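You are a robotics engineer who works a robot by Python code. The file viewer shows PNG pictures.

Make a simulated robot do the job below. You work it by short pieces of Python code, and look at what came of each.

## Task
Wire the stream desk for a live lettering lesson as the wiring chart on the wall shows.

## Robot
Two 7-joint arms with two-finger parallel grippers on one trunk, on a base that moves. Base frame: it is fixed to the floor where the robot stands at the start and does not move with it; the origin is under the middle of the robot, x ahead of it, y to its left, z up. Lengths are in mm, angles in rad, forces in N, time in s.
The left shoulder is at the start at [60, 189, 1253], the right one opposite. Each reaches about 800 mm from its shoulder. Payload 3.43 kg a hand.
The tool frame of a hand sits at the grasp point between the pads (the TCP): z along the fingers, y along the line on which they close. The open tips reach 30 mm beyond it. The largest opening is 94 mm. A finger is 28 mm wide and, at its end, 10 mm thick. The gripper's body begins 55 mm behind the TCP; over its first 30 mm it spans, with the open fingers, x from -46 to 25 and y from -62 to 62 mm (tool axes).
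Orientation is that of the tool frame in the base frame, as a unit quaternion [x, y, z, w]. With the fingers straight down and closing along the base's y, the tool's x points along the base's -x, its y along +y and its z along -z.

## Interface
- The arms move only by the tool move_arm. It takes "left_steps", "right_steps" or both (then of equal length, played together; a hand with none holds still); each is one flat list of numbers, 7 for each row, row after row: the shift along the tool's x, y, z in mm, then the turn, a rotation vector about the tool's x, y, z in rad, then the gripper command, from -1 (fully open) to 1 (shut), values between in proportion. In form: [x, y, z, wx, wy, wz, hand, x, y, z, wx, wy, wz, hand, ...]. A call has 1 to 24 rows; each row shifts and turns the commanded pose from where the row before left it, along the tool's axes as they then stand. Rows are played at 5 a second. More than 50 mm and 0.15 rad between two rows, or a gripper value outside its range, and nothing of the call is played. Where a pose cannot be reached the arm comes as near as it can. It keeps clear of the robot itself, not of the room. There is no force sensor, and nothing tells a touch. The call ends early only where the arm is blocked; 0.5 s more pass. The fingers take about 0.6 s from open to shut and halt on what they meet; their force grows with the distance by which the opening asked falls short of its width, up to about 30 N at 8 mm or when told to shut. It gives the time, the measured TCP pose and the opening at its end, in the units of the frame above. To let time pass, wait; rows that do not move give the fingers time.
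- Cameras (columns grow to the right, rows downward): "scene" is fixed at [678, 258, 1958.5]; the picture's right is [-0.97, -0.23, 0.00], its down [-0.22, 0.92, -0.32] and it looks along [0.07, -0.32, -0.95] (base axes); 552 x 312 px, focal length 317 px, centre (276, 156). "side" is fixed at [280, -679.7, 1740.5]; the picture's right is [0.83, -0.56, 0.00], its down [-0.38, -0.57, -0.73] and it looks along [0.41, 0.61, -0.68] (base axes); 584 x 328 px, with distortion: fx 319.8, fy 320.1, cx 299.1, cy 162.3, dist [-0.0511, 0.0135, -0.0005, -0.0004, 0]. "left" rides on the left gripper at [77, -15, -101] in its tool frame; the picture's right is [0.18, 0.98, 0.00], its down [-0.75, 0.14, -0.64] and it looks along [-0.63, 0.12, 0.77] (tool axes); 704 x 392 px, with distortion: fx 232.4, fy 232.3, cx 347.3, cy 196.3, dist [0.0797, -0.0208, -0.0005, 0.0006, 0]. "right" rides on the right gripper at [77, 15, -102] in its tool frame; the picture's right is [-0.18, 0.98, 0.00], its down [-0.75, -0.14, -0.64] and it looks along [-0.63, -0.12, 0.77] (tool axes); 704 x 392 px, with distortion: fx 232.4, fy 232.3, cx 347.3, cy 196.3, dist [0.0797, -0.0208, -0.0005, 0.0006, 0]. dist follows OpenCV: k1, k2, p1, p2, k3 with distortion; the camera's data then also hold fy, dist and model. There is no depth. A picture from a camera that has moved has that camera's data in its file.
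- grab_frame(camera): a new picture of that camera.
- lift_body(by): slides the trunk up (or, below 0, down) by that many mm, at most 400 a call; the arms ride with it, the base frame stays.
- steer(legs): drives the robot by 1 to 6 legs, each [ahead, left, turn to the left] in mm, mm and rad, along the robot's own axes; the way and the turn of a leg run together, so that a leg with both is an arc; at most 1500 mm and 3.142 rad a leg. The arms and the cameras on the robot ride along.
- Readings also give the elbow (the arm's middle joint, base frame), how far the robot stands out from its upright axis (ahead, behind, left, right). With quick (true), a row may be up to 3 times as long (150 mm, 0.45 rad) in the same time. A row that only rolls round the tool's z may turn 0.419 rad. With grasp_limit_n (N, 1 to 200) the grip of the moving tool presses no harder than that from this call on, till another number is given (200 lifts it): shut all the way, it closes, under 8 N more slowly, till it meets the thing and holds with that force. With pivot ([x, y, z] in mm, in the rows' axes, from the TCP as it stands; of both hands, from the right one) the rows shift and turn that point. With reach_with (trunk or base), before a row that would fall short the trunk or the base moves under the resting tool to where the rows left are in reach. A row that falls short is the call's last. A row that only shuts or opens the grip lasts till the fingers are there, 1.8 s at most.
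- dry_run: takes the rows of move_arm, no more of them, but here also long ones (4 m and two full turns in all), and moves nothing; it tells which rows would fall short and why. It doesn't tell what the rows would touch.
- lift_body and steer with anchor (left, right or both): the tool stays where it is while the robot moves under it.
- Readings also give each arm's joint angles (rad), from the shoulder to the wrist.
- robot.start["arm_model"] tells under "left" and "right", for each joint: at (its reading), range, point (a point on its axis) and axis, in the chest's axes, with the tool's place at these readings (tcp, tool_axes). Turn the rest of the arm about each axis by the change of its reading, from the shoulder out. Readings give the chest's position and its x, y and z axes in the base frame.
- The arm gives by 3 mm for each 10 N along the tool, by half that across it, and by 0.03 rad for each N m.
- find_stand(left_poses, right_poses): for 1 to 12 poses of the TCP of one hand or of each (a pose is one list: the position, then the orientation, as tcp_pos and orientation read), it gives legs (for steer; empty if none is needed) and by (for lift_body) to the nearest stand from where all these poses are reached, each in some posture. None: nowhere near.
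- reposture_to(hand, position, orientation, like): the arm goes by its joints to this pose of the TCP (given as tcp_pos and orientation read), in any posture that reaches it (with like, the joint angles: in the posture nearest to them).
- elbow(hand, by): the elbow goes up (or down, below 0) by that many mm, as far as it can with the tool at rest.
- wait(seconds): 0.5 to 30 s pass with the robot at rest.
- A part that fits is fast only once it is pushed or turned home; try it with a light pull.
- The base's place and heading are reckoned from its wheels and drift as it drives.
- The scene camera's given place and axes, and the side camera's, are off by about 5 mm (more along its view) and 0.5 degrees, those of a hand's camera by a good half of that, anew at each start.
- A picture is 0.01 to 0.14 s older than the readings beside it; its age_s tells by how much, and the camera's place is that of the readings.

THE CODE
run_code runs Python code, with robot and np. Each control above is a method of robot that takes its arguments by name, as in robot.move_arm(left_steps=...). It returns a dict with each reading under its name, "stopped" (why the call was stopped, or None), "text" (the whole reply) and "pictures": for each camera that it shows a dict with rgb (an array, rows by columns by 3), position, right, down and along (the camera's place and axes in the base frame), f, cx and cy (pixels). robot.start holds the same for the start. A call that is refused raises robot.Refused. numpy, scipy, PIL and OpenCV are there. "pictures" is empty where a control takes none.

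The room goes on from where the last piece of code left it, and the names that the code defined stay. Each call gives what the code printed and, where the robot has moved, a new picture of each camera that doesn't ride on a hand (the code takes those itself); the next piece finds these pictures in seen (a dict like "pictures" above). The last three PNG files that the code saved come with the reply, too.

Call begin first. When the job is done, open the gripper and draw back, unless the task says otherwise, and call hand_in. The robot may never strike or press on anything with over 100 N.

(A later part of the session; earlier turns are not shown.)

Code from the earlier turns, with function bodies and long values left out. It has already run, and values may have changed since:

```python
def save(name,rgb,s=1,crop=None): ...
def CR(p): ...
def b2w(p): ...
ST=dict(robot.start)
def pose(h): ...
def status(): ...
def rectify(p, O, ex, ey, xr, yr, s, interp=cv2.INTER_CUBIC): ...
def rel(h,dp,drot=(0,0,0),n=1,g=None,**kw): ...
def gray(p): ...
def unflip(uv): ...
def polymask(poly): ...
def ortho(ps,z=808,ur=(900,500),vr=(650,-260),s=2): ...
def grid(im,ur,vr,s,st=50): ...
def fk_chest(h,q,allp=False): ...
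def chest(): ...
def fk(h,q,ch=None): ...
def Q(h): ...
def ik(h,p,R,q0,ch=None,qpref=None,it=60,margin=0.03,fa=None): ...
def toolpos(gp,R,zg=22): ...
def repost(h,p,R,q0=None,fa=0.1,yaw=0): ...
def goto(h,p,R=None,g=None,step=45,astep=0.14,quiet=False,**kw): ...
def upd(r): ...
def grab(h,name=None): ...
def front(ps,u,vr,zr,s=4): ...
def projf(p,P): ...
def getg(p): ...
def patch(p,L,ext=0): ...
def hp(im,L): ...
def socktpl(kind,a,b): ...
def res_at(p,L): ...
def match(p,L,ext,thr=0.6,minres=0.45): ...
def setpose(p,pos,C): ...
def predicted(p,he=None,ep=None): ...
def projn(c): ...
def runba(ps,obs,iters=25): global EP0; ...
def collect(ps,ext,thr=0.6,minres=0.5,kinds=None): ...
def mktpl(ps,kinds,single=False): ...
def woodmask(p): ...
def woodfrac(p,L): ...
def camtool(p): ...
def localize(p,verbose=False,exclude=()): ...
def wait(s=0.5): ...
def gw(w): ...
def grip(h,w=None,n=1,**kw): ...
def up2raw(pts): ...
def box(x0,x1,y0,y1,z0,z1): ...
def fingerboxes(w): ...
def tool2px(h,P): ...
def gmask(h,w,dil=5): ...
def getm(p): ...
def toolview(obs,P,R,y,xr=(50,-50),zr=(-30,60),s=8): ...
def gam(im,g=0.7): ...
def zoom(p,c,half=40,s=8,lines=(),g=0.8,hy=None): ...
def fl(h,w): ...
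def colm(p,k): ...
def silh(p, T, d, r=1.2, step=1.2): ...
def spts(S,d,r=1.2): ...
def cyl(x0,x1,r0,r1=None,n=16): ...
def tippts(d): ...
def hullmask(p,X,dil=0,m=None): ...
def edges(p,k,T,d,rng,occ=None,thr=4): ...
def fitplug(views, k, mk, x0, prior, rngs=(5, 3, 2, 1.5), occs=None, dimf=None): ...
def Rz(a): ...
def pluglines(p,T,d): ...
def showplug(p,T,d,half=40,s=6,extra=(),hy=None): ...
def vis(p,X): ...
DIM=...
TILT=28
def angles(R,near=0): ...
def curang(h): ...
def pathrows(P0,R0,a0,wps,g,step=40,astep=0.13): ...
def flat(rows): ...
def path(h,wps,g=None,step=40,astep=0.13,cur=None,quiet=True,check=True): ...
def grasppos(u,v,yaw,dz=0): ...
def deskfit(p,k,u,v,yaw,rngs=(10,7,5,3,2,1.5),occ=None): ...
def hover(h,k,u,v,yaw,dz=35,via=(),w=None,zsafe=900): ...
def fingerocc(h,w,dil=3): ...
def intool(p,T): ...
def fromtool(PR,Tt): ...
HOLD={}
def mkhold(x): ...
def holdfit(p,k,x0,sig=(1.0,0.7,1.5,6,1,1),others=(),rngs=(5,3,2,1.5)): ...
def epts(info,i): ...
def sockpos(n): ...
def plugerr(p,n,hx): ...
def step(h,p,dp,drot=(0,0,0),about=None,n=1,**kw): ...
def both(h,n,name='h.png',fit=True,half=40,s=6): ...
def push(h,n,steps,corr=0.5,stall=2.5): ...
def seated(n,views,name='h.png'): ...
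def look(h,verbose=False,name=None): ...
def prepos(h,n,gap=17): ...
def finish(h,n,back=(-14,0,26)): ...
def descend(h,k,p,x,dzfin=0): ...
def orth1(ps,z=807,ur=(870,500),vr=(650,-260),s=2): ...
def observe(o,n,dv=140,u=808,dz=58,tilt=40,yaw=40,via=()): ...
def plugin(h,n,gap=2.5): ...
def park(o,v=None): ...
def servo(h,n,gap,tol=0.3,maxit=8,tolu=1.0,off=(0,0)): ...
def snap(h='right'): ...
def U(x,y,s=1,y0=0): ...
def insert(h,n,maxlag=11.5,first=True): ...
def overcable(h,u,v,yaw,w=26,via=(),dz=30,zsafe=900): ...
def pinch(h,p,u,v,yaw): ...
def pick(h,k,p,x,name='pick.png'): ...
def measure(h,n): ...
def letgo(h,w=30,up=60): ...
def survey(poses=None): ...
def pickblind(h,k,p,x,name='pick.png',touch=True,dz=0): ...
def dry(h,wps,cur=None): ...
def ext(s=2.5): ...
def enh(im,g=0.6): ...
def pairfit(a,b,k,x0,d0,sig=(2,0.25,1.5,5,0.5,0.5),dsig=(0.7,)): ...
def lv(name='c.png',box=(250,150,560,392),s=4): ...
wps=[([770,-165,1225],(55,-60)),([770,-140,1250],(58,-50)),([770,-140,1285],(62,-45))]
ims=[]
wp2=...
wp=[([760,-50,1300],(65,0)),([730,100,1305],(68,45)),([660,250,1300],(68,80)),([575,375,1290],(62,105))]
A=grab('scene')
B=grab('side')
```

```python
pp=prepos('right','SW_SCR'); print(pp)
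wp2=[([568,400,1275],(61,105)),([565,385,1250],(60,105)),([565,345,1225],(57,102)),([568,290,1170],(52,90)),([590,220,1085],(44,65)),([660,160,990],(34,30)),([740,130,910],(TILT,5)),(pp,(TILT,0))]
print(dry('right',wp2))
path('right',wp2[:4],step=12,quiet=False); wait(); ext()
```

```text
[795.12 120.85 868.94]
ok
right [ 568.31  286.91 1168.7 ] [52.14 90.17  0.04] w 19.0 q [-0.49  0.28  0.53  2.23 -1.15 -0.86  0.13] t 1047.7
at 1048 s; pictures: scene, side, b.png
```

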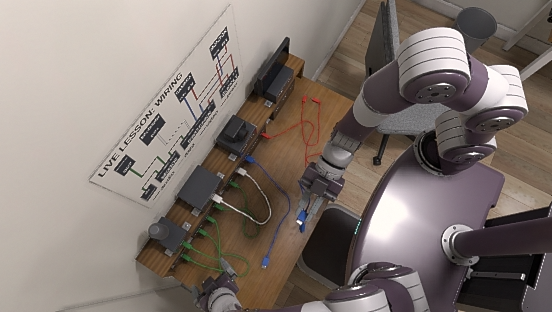

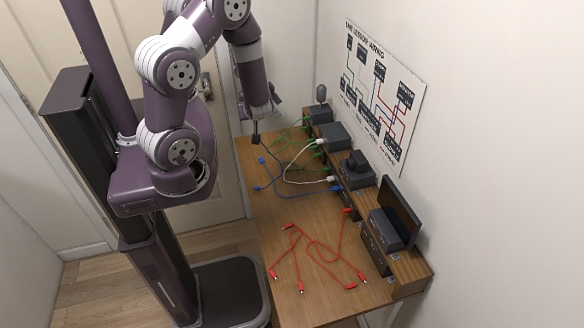

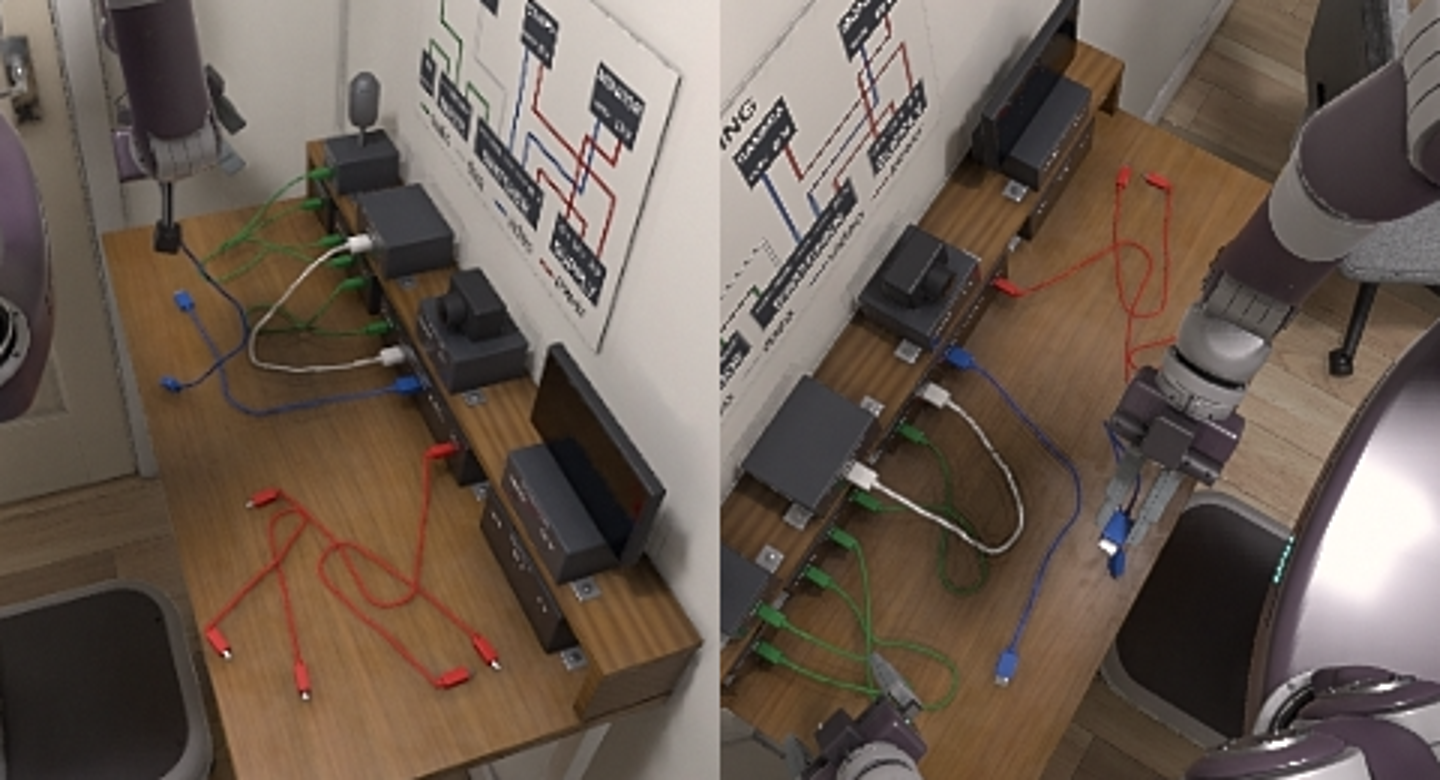

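```python
wp3=[([660,230,1160],(50,65)),([750,170,1110],(45,35)),([775,140,1030],(36,15))]
print(dry('right',wp3))
path('right',wp3,step=12,quiet=False); wait(); ext()
```

```text
ok
right [ 776.73  143.06 1028.9 ] [36.14 15.4   0.42] w 19.0 q [-0.31  0.66  0.61  1.76  0.05 -0.53  0.01] t 1055.0
at 1055 s; pictures: scene, side, b.png
```

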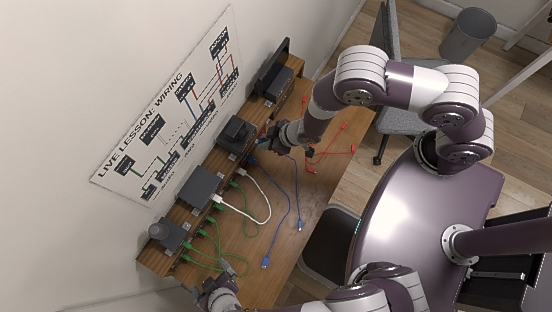

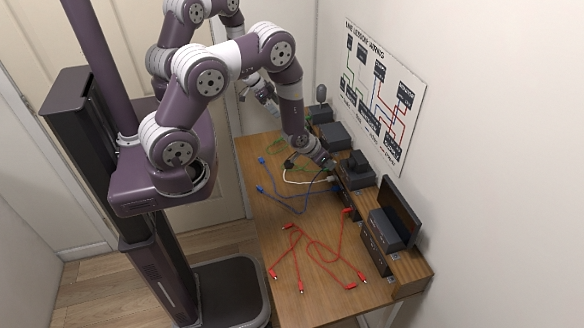

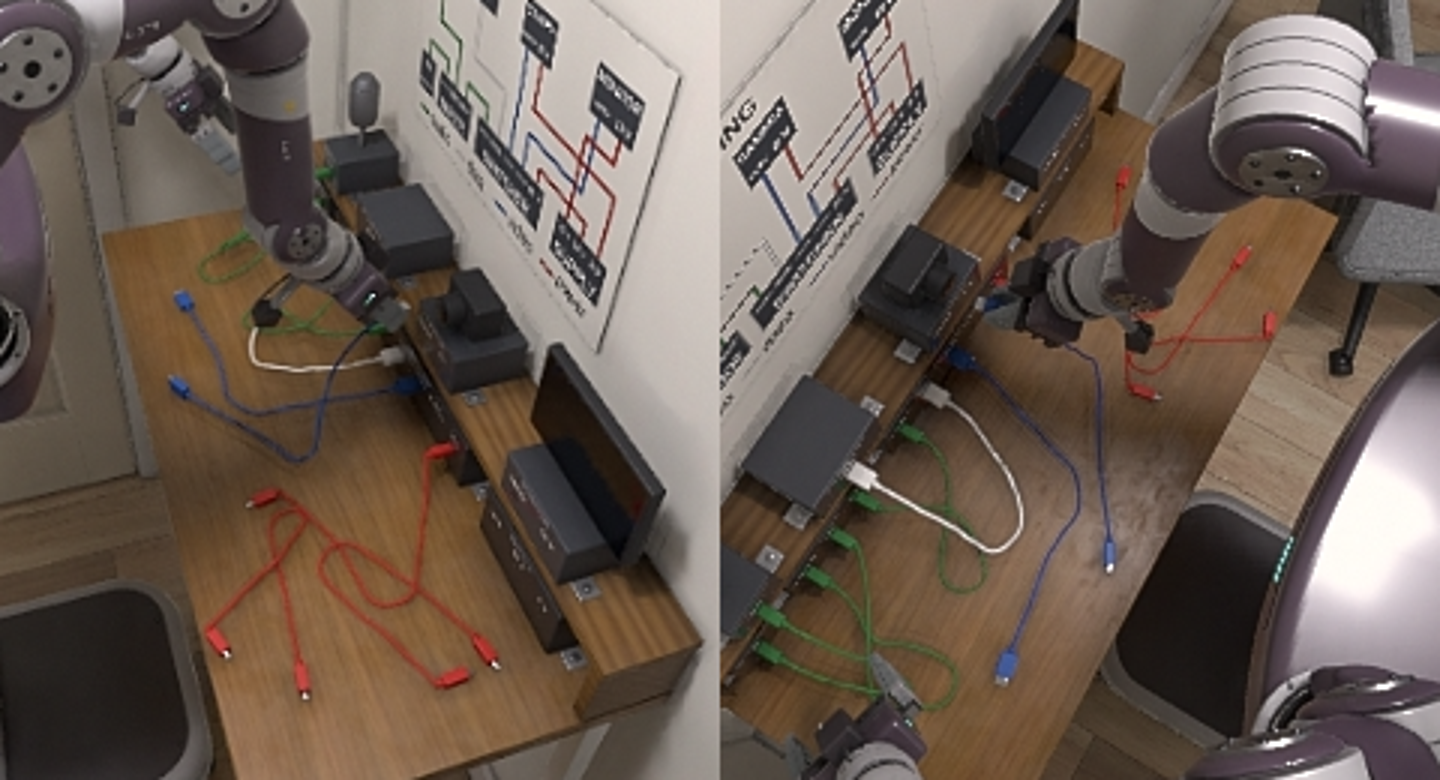

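```python
wp4=[([765,130,1040],(36,-55))]
print(dry('right',wp4))
path('right',wp4,step=12,quiet=False); wait(); ext()
```

```text
ok
right [ 765.55  133.14 1038.5 ] [ 36.22 -55.44  -0.16] w 19.0 q [-0.57  0.95  0.19  1.67  1.97 -0.69 -0.54] t 1057.9
at 1058 s; pictures: scene, side, b.png
```

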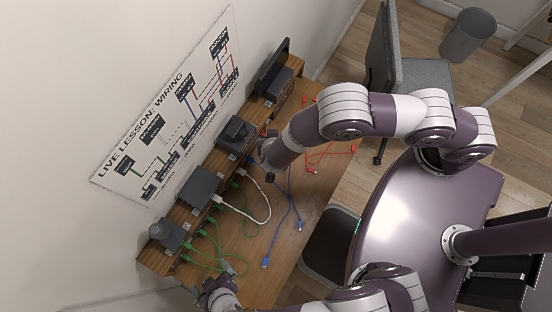

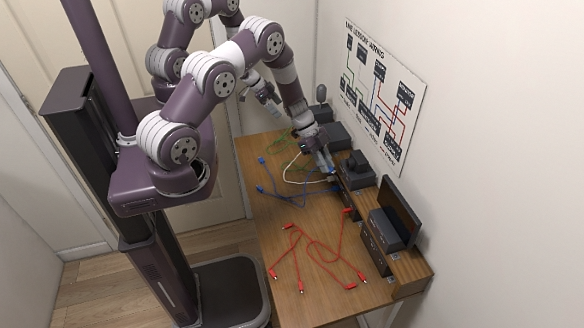

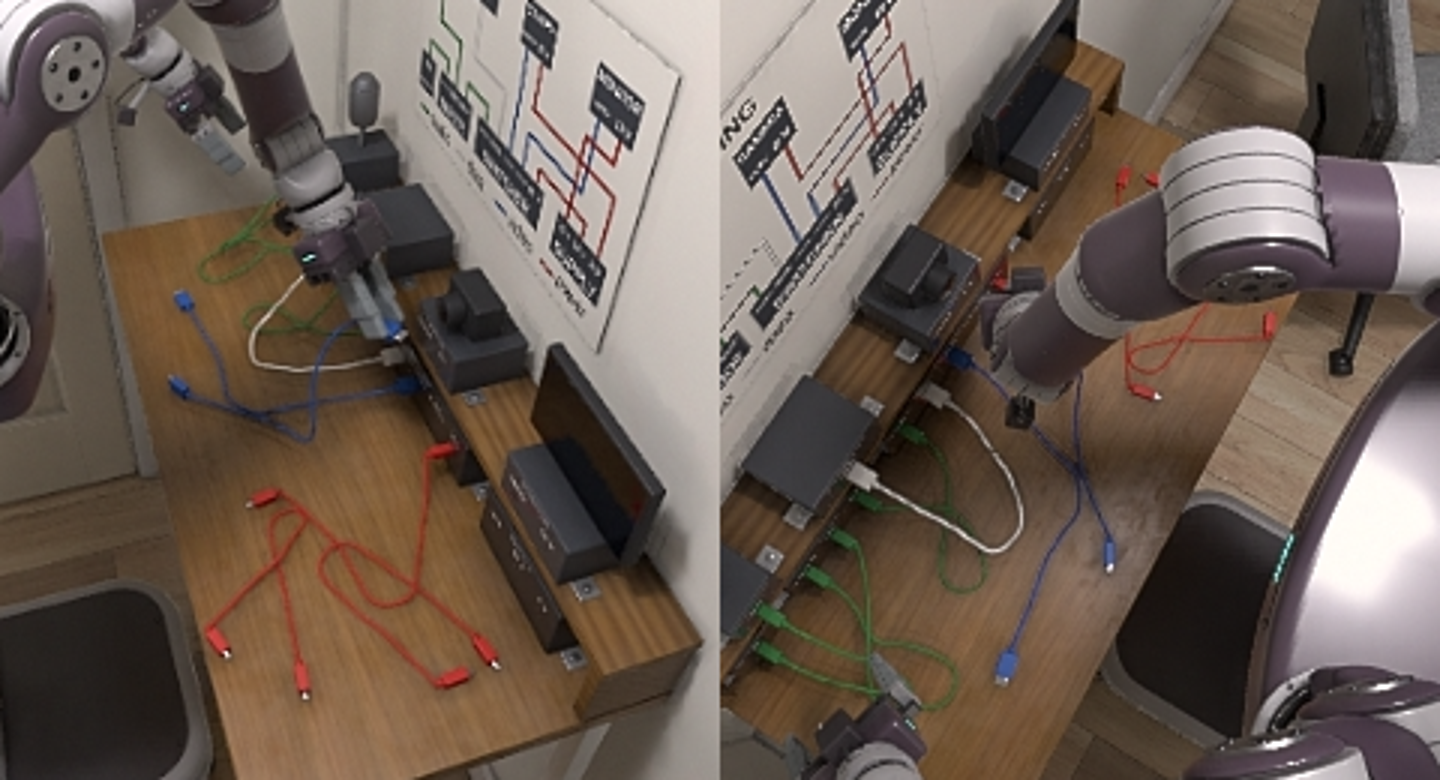

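```python
wp5=[([775,115,1020],(34,0)),([775,110,950],(TILT,0))]
path('right',wp5,step=12,quiet=False); wait(); ext()
path('right',[([778,118,890],(TILT,0)),(pp,(TILT,0))],step=10,quiet=False); wait()
a=robot.grab_frame(camera='scene')['pictures']['scene']['rgb']; save('a.png',a[60:300,170:410],3)
```

```text
right [773.88 108.4  951.2 ] [27.83  0.28  0.13] w 19.0 q [-0.29  0.89  0.61  1.57  0.34 -0.41 -0.05] t 1061.7
right [795.27 119.15 870.2 ] [28.07 -0.31  0.2 ] w 19.0 q [-0.3   1.24  0.49  1.31  0.38 -0.4  -0.07] t 1064.4
at 1065 s; pictures: scene, side, b.png, a.png
```

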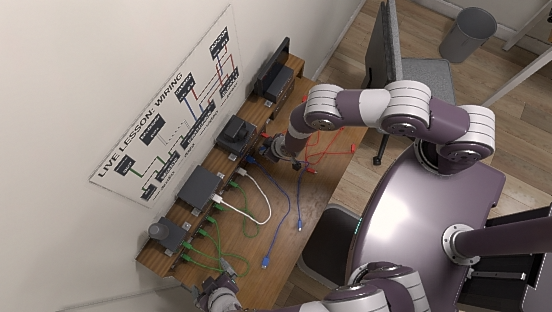

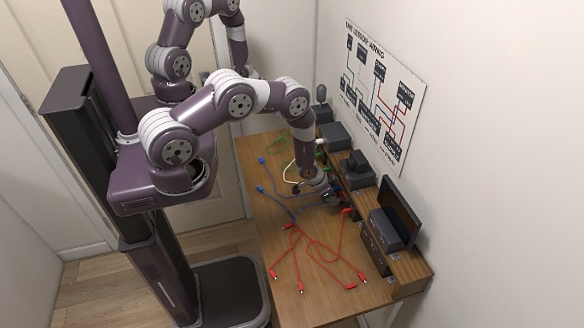

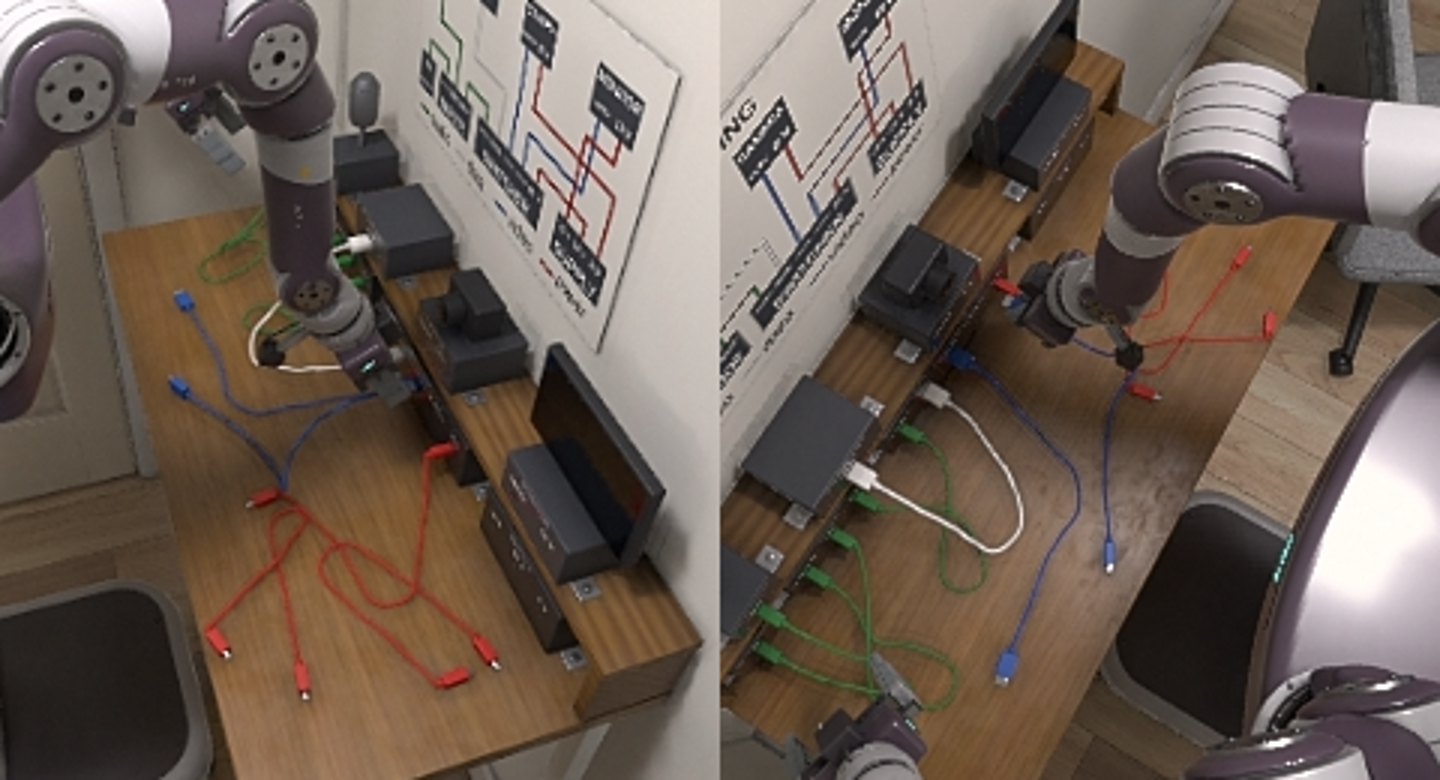

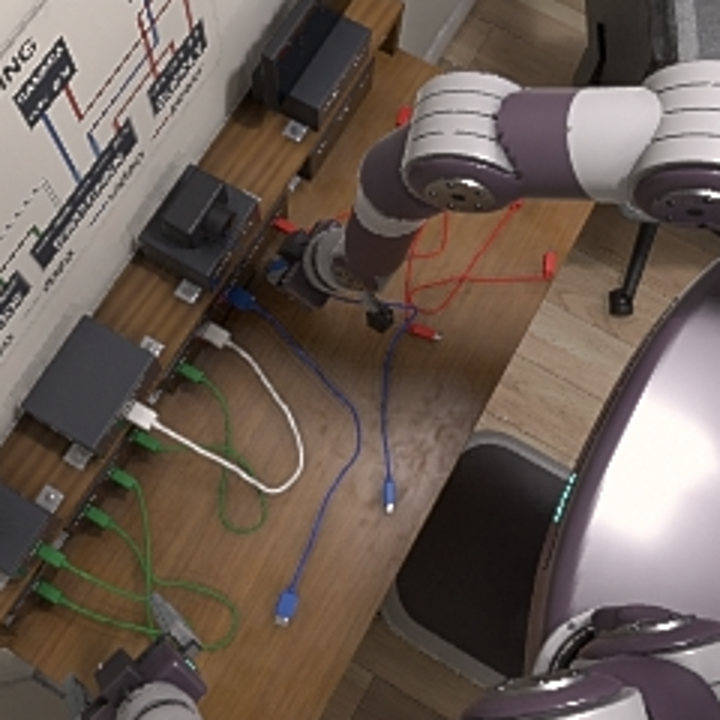

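```python
observe('left','SW_SCR',dv=118,dz=64,via=[([700,400,1020],(35,-20)),([720,290,1000],(40,-35))])
a,b=measure('right','SW_SCR'); print(HOLD['right'])
```

```text
left [806.58 238.64 903.  ] [ 39.57 -39.94  -0.35] w 0.1 q [-0.18  1.06  0.78  1.13 -0.65 -0.56  0.16] t 1068.6
hold fit [ 30.5    0.9  -25.43   0.49   0.17  -0.36] [28, 12] 0.14 [0.38 0.2  0.18 0.5  0.47 0.42]
tip err (array([-17.66,  -1.82,   1.83]), array([-0.05, -0.69, -0.31])) loc 15 4
15 [0.03 0.06 0.06] [0.44 0.36 0.35]
[ 30.5    0.85 -25.43   0.49   0.    -0.  ]
at 1069 s; pictures: scene, side, h.png, r.png
```

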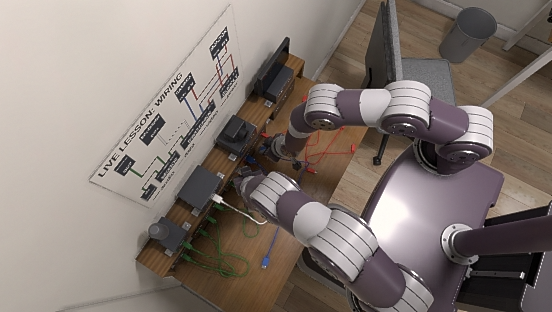

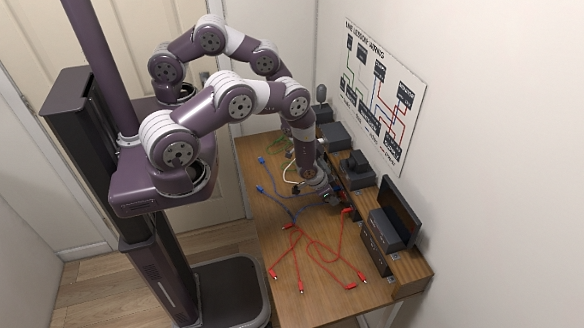

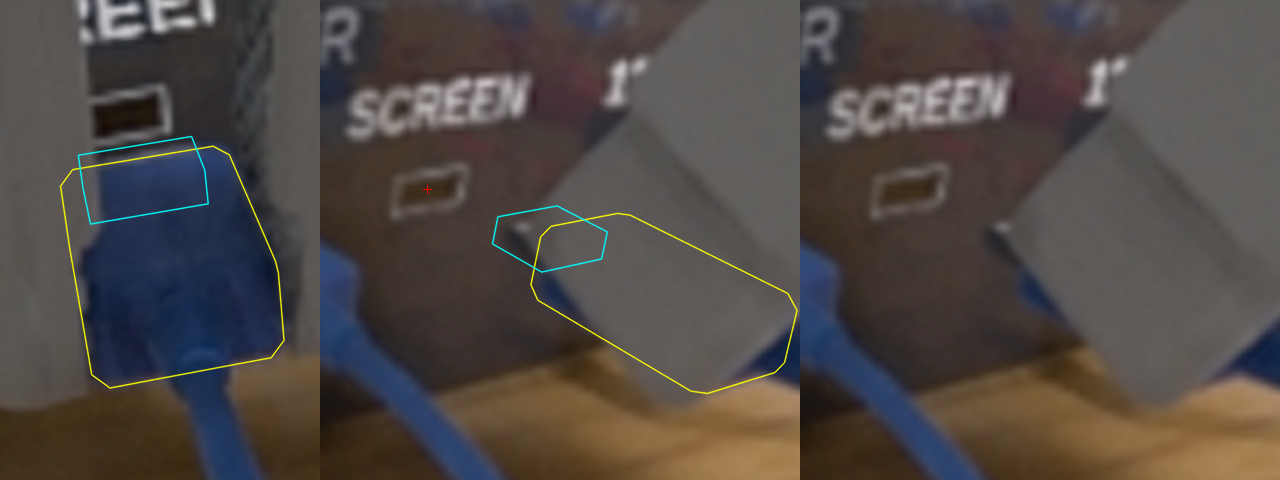

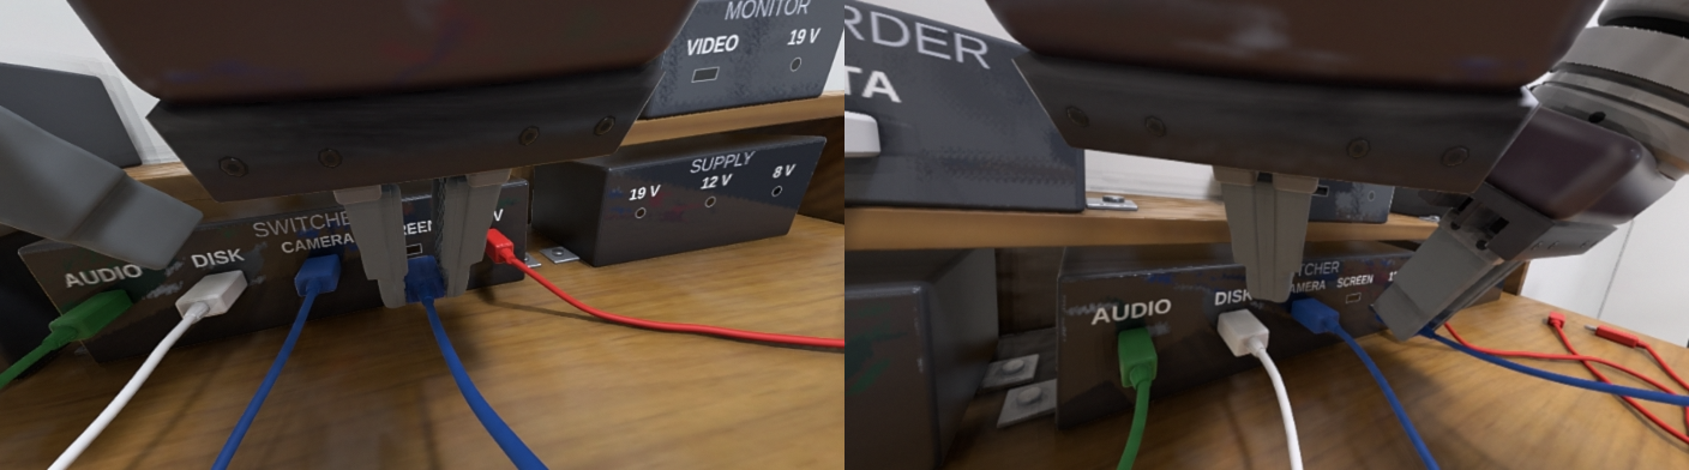

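```python
def turnmeasure(h,k,poses,dims=None):
    o='right' if h=='left' else 'left'; out=[];ims=[]
    for P_,y_ in poses:
        path(h,[(P_,(TILT,y_))],step=12); wait(); a=look(h);b=look(o); print('loc',a['loc'],b['loc'],np.sqrt(np.diag(a['cov']))[:3],np.sqrt(np.diag(b['cov']))[:3])
        x,im=pairfit(a,b,k,HOLD[h],dims or DIM[k],dsig=(0.7 if k=='p' else 0.1,)); out.append(x); ims.append(im)
    save('z.png',np.hstack(ims)); return np.array(out)
path('left',[([795,232,912],(42,-38))]); wait()
X=turnmeasure('right','h',[([785,100,882],20),([775,95,885],32)])
```

```text
loc 9 8 [0.14 0.09 0.3 ] [0.06 0.09 0.15]
[ 29.77   0.89 -25.12  -0.01   0.18  -0.31  11.33] [29, 25] 0.14 [0.16 0.19 0.12 0.45 0.47 0.41 0.09]
loc 3 7 [0.3  0.6  0.32] [0.06 0.09 0.15]
[ 29.68   0.85 -25.03  -0.07   0.11  -0.33  11.32] [28, 28] 0.09 [0.17 0.22 0.11 0.42 0.46 0.4  0.09]
at 1074 s; pictures: scene, side, z.png
```

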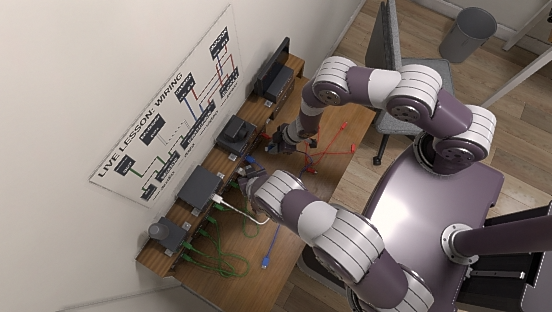

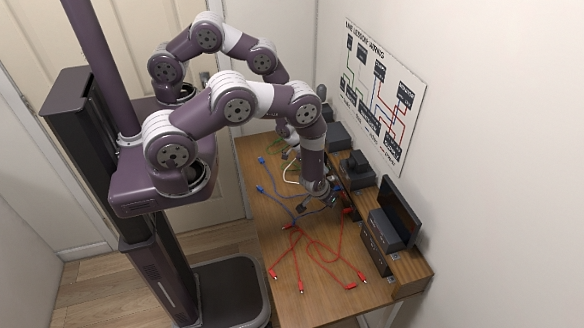

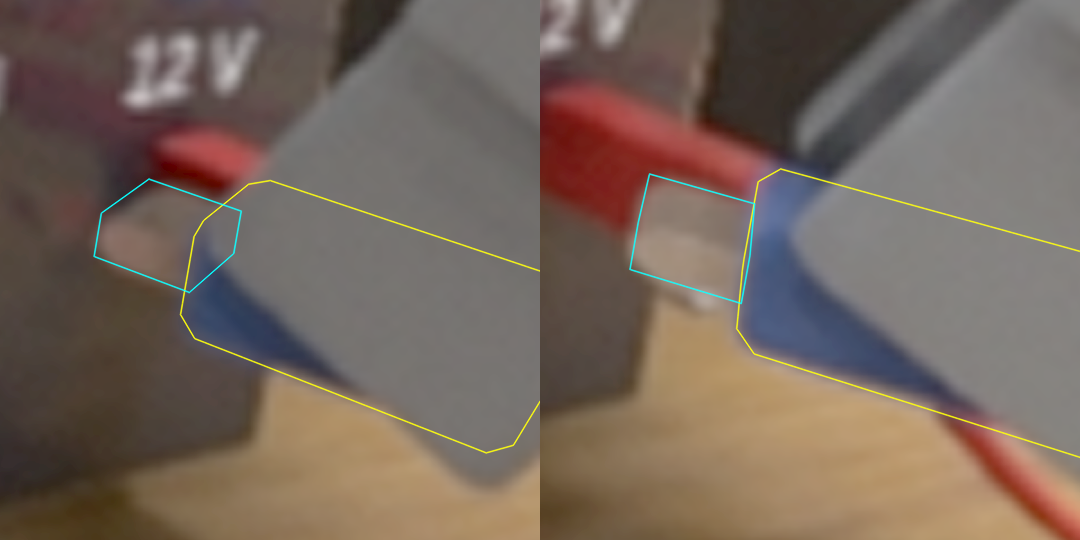

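```python
HOLD['right']=np.array([29.7,0.85,-25.07,0,0,0])
pp=prepos('right','SW_SCR')
path('right',[([782,118,876],(TILT,0)),(pp,(TILT,0))],step=12); wait()
plugin('right','SW_SCR')
```

```text
servo 7 [-2.23  0.05  0.24] rot [ 0.2  -0.04  0.02] loc 13 sd [0.03 0.06 0.06]
 push lag -0.0 tip [ 0.28 -0.53 -0.29] rot [0.2  0.01 0.02] loc 13 w 19.0
 push lag 1.5 tip [ 1.26 -0.2  -0.29] rot [ 0.17  0.09 -0.04] loc 13 w 19.0
 push lag 2.8 tip [ 2.5  -0.19 -0.3 ] rot [0.15 0.27 0.02] loc 12 w 19.0
 push lag 4.1 tip [ 3.63 -0.16 -0.31] rot [0.18 0.47 0.12] loc 12 w 19.0
 push lag 5.7 tip [ 4.58 -0.2  -0.31] rot [0.21 0.66 0.18] loc 12 w 19.0
 push lag 4.7 tip [ 8.09 -0.24 -0.33] rot [0.23 0.51 0.09] loc 11 w 19.0
 push lag 5.4 tip [ 8.86 -0.18 -0.34] rot [0.15 0.53 0.1 ] loc 11 w 19.0
 push lag 6.9 tip [ 8.88 -0.2  -0.37] rot [0.2  0.67 0.19] loc 11 w 19.0
 push lag 8.4 tip [ 8.85 -0.19 -0.38] rot [0.18 0.88 0.22] loc 11 w 19.0
home True
pull [ 8.88 -0.21 -0.25] [ 0.32 -0.22  0.13] moved 0.03
open (array([ 8.26, -1.08, -0.34]), array([ 0.27, -0.04,  0.15]))
SW_SCR shoulder offset [-0.39  0.19  0.3 ] rot [ 0.65 -1.19  1.27] [79, 62] 0.21 [0.16 0.09 0.12]
at 1097 s; pictures: scene, side, h.png
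```

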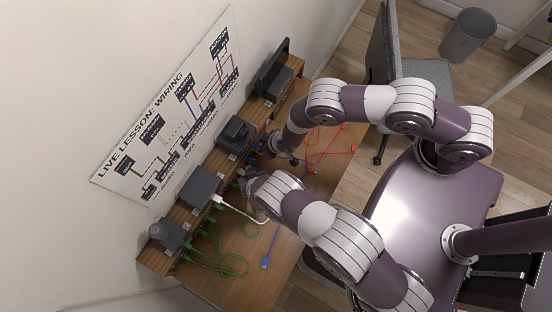

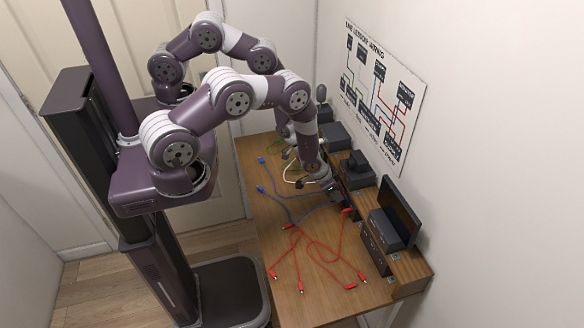

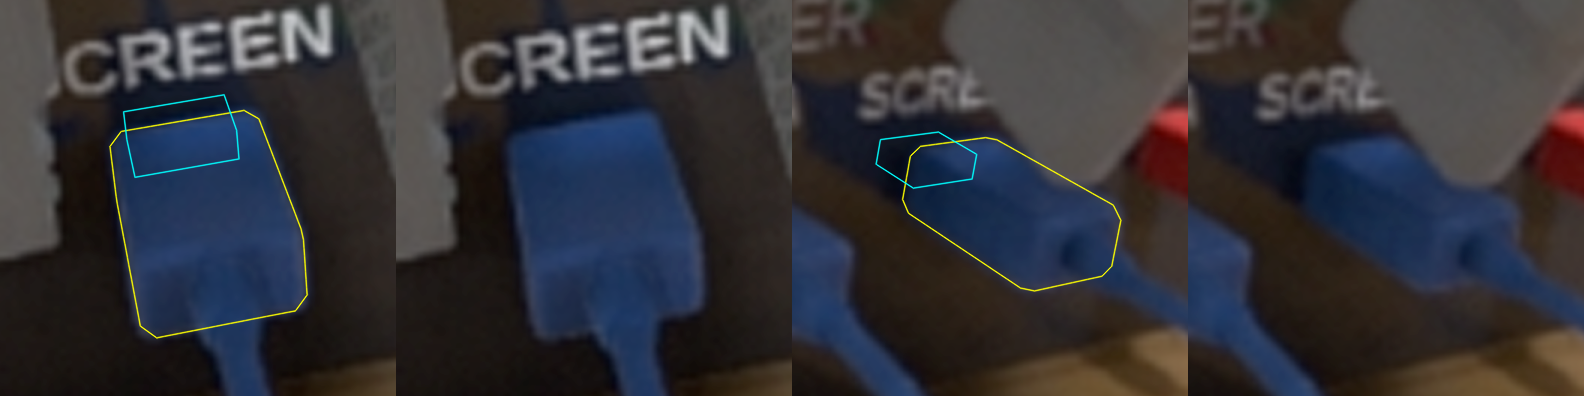

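```python
path('left',[(pose('left')[0]+[-40,20,50],curang('left')),([715,330,1010],(40,-10))])
path('right',[(pose('right')[0]+[-40,0,50],curang('right'))])
SV=[]
for P,a_ in [([620,90,960],(TILT,80)),([600,60,960],(TILT,0)),([640,-60,960],(TILT,0)),([680,-160,950],(TILT,0)),([590,-150,960],(TILT,60))]:
    path('right',[(P,a_)],g=-1.); wait(); SV.append(look('right'))
save('o.png',orth1(SV,ur=(870,490),vr=(350,-260),s=2.4)); ext(); save('c.png',SV[2]['rgb'][::-1,::-1],2)
```

```text
at 1113 s; pictures: scene, side, o.png, b.png, c.png
```

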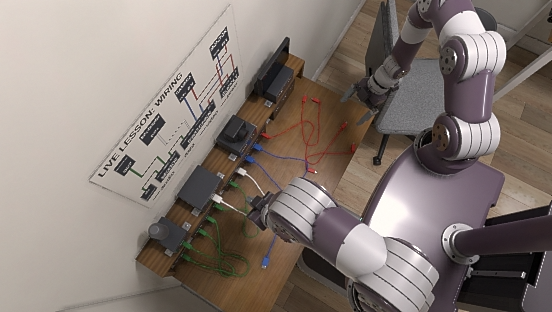

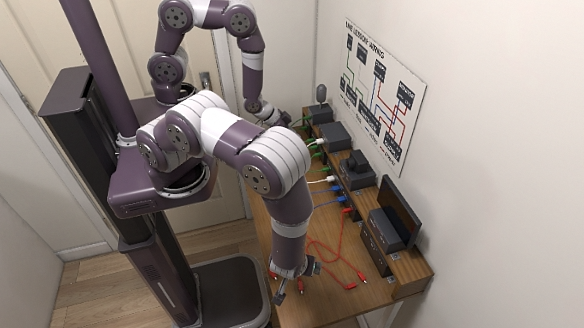

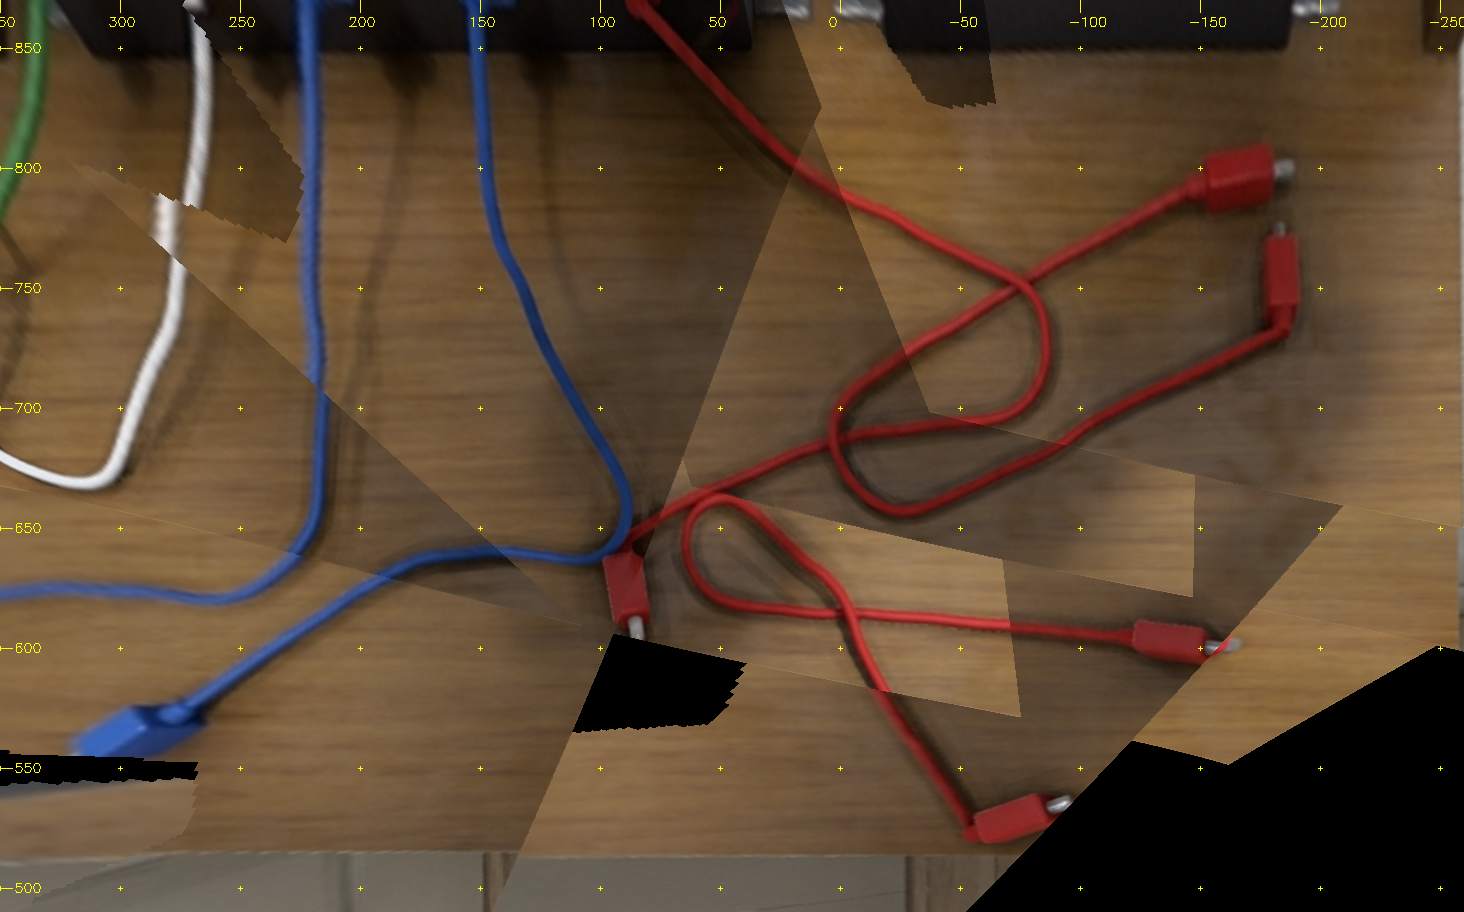

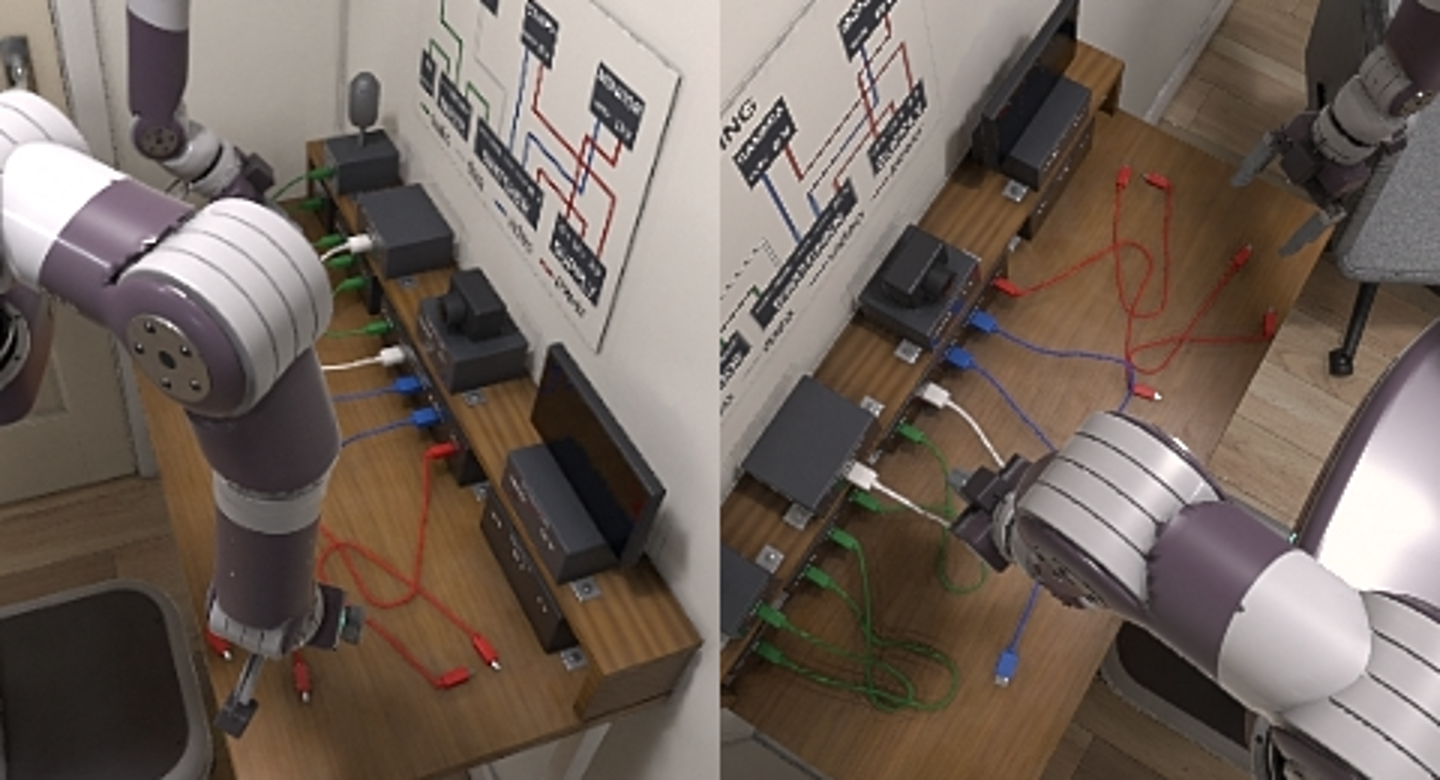

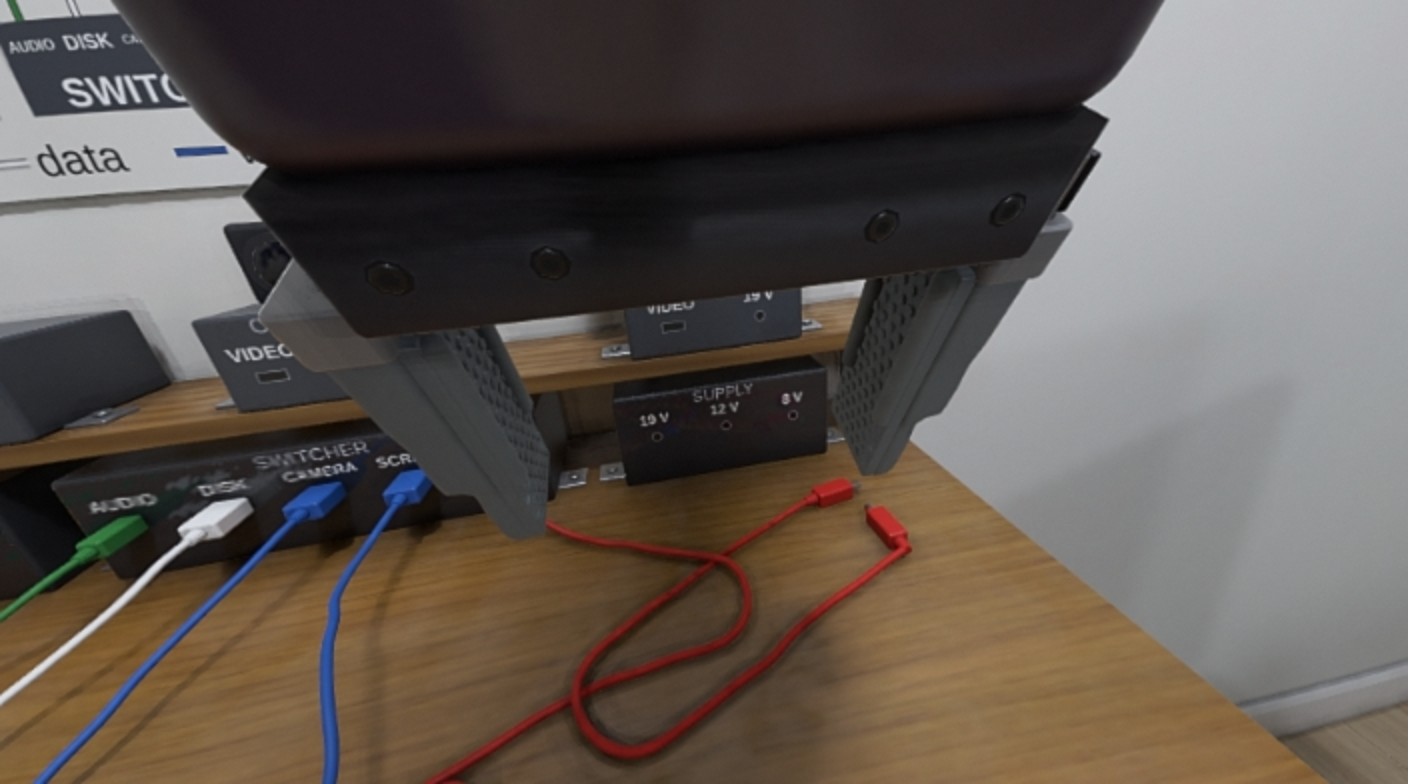

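```python
BACK=32.0
DIM['p'].update(W=12.1,H=12.0)
G=grasppos(800,-177,-64,40); print(G)
path('right',[([690,-150,950],(TILT,-20)),([G[0]-15,G[1],915],(TILT,-64)),(G,(TILT,-64))],g=gw(30),quiet=False); wait()
p=look('right'); x,T,info=deskfit(p,'p',797,-178,-80)
save('h.png',np.hstack([np.asarray(p['rgb'])[::-1,::-1],showplug(p,T,DIM['p'],49,4)]),1.5); print(p['loc'])
```

```text
[ 785.97 -148.24  874.3 ]
right [ 785.83 -147.79  875.8 ] [ 27.82 -63.93  -0.14] w 30.1 q [ 0.18  1.32  0.32  1.31  1.32 -0.4  -0.41] t 1117.9
desk fit [ 796.53 -178.37  -78.19  808.65] [69] 0.14 [0.11 0.24 0.31 0.15]
5
at 1118 s; pictures: scene, side, h.png
```

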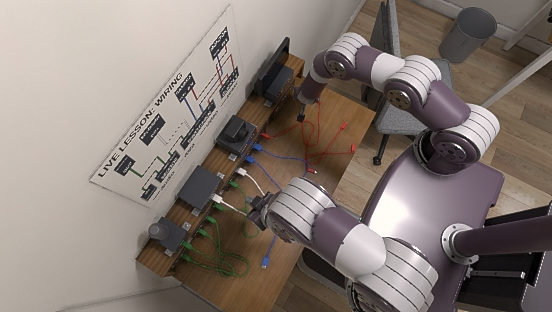

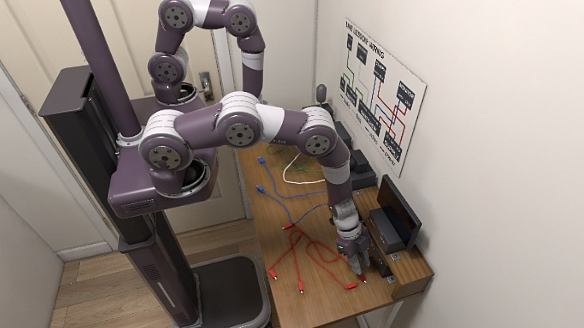

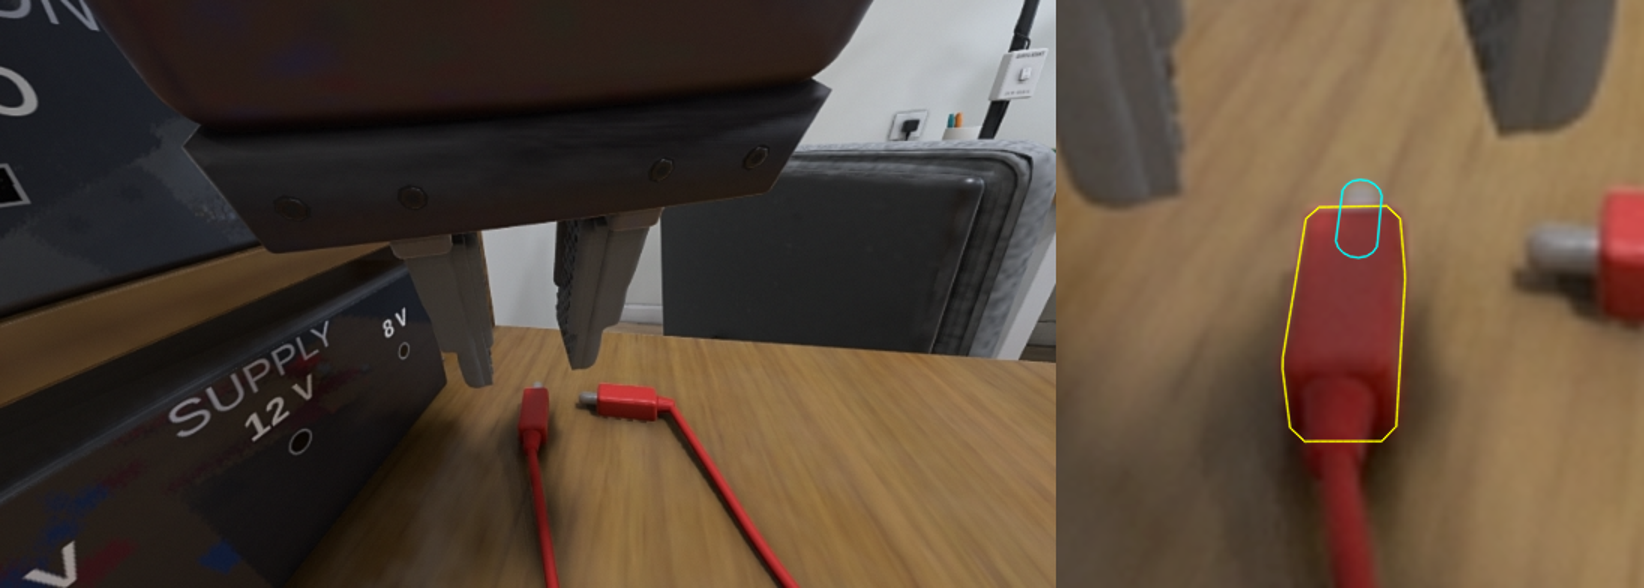

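```python
c=x[:2]-17*Rz(x[2])[:2,0]; y2=-66; s2=c+17*Rz(y2)[:2,0]; x2=np.r_[s2,y2,x[3]]
grip('right',26); wait(); p=look('right')
try: pickblind('right','p',p,x2)
except RuntimeError as e: print('ERR',e)
```

```text
left over [ 0.48 -0.67  0.98]
closed 11.6 hold [ 32.49   0.85 -25.     0.     0.     0.  ]
at 1124 s; pictures: scene, side, pick.png
```

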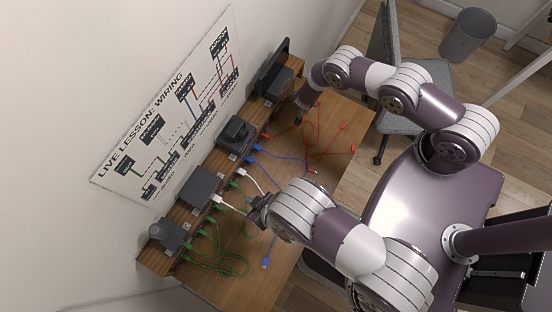

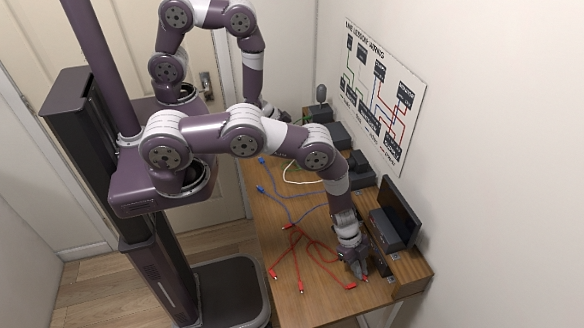

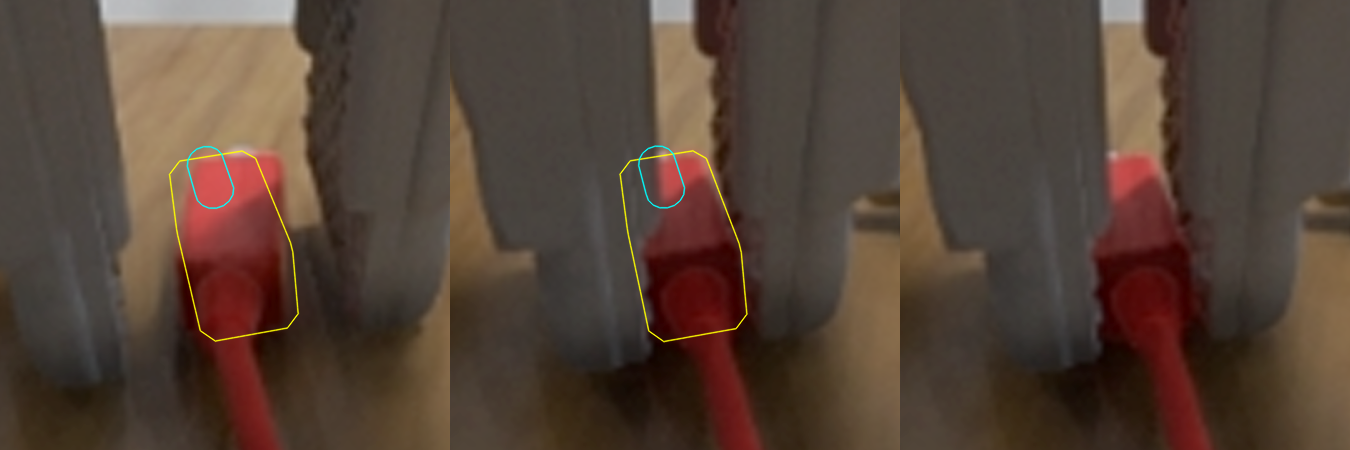

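```python
P=pose('right')[0]
path('right',[(P+[-3,5,45],(TILT,-60)),([775,-110,885],(TILT,-30)),([778,-65,882],(TILT,0))],step=12,quiet=False); wait()
observe('left','SU_19',dv=135,dz=64,u=800,via=[([720,200,990],(40,-30))])
X=turnmeasure('right','p',[([782,-60,880],12),([775,-65,884],28)]); ext()
```

```text
right [778.57 -65.59 881.2 ] [28.23  0.19 -0.14] w 11.9 q [ 0.22  1.09  0.68  1.33 -0.23 -0.45  0.01] t 1127.3
left [801.97  89.51 904.4 ] [ 39.7  -39.78   0.09] w 0.1 q [-0.55  1.16  0.7   0.95 -0.27 -0.37  0.13] t 1130.8
loc 11 10 [0.04 0.08 0.1 ] [0.08 0.07 0.18]
[ 33.94   0.74 -25.92  -0.02  -0.05   0.04  11.79] [11, 34] 0.12 [0.15 0.15 0.14 0.86 0.48 0.49 0.2 ]
loc 7 10 [0.18 0.16 0.32] [0.08 0.08 0.18]
[ 33.84   0.74 -25.87  -0.59   0.11  -0.02  11.87] [10, 43] 0.12 [0.15 0.15 0.13 0.68 0.41 0.48 0.17]
at 1135 s; pictures: scene, side, z.png, b.png
```

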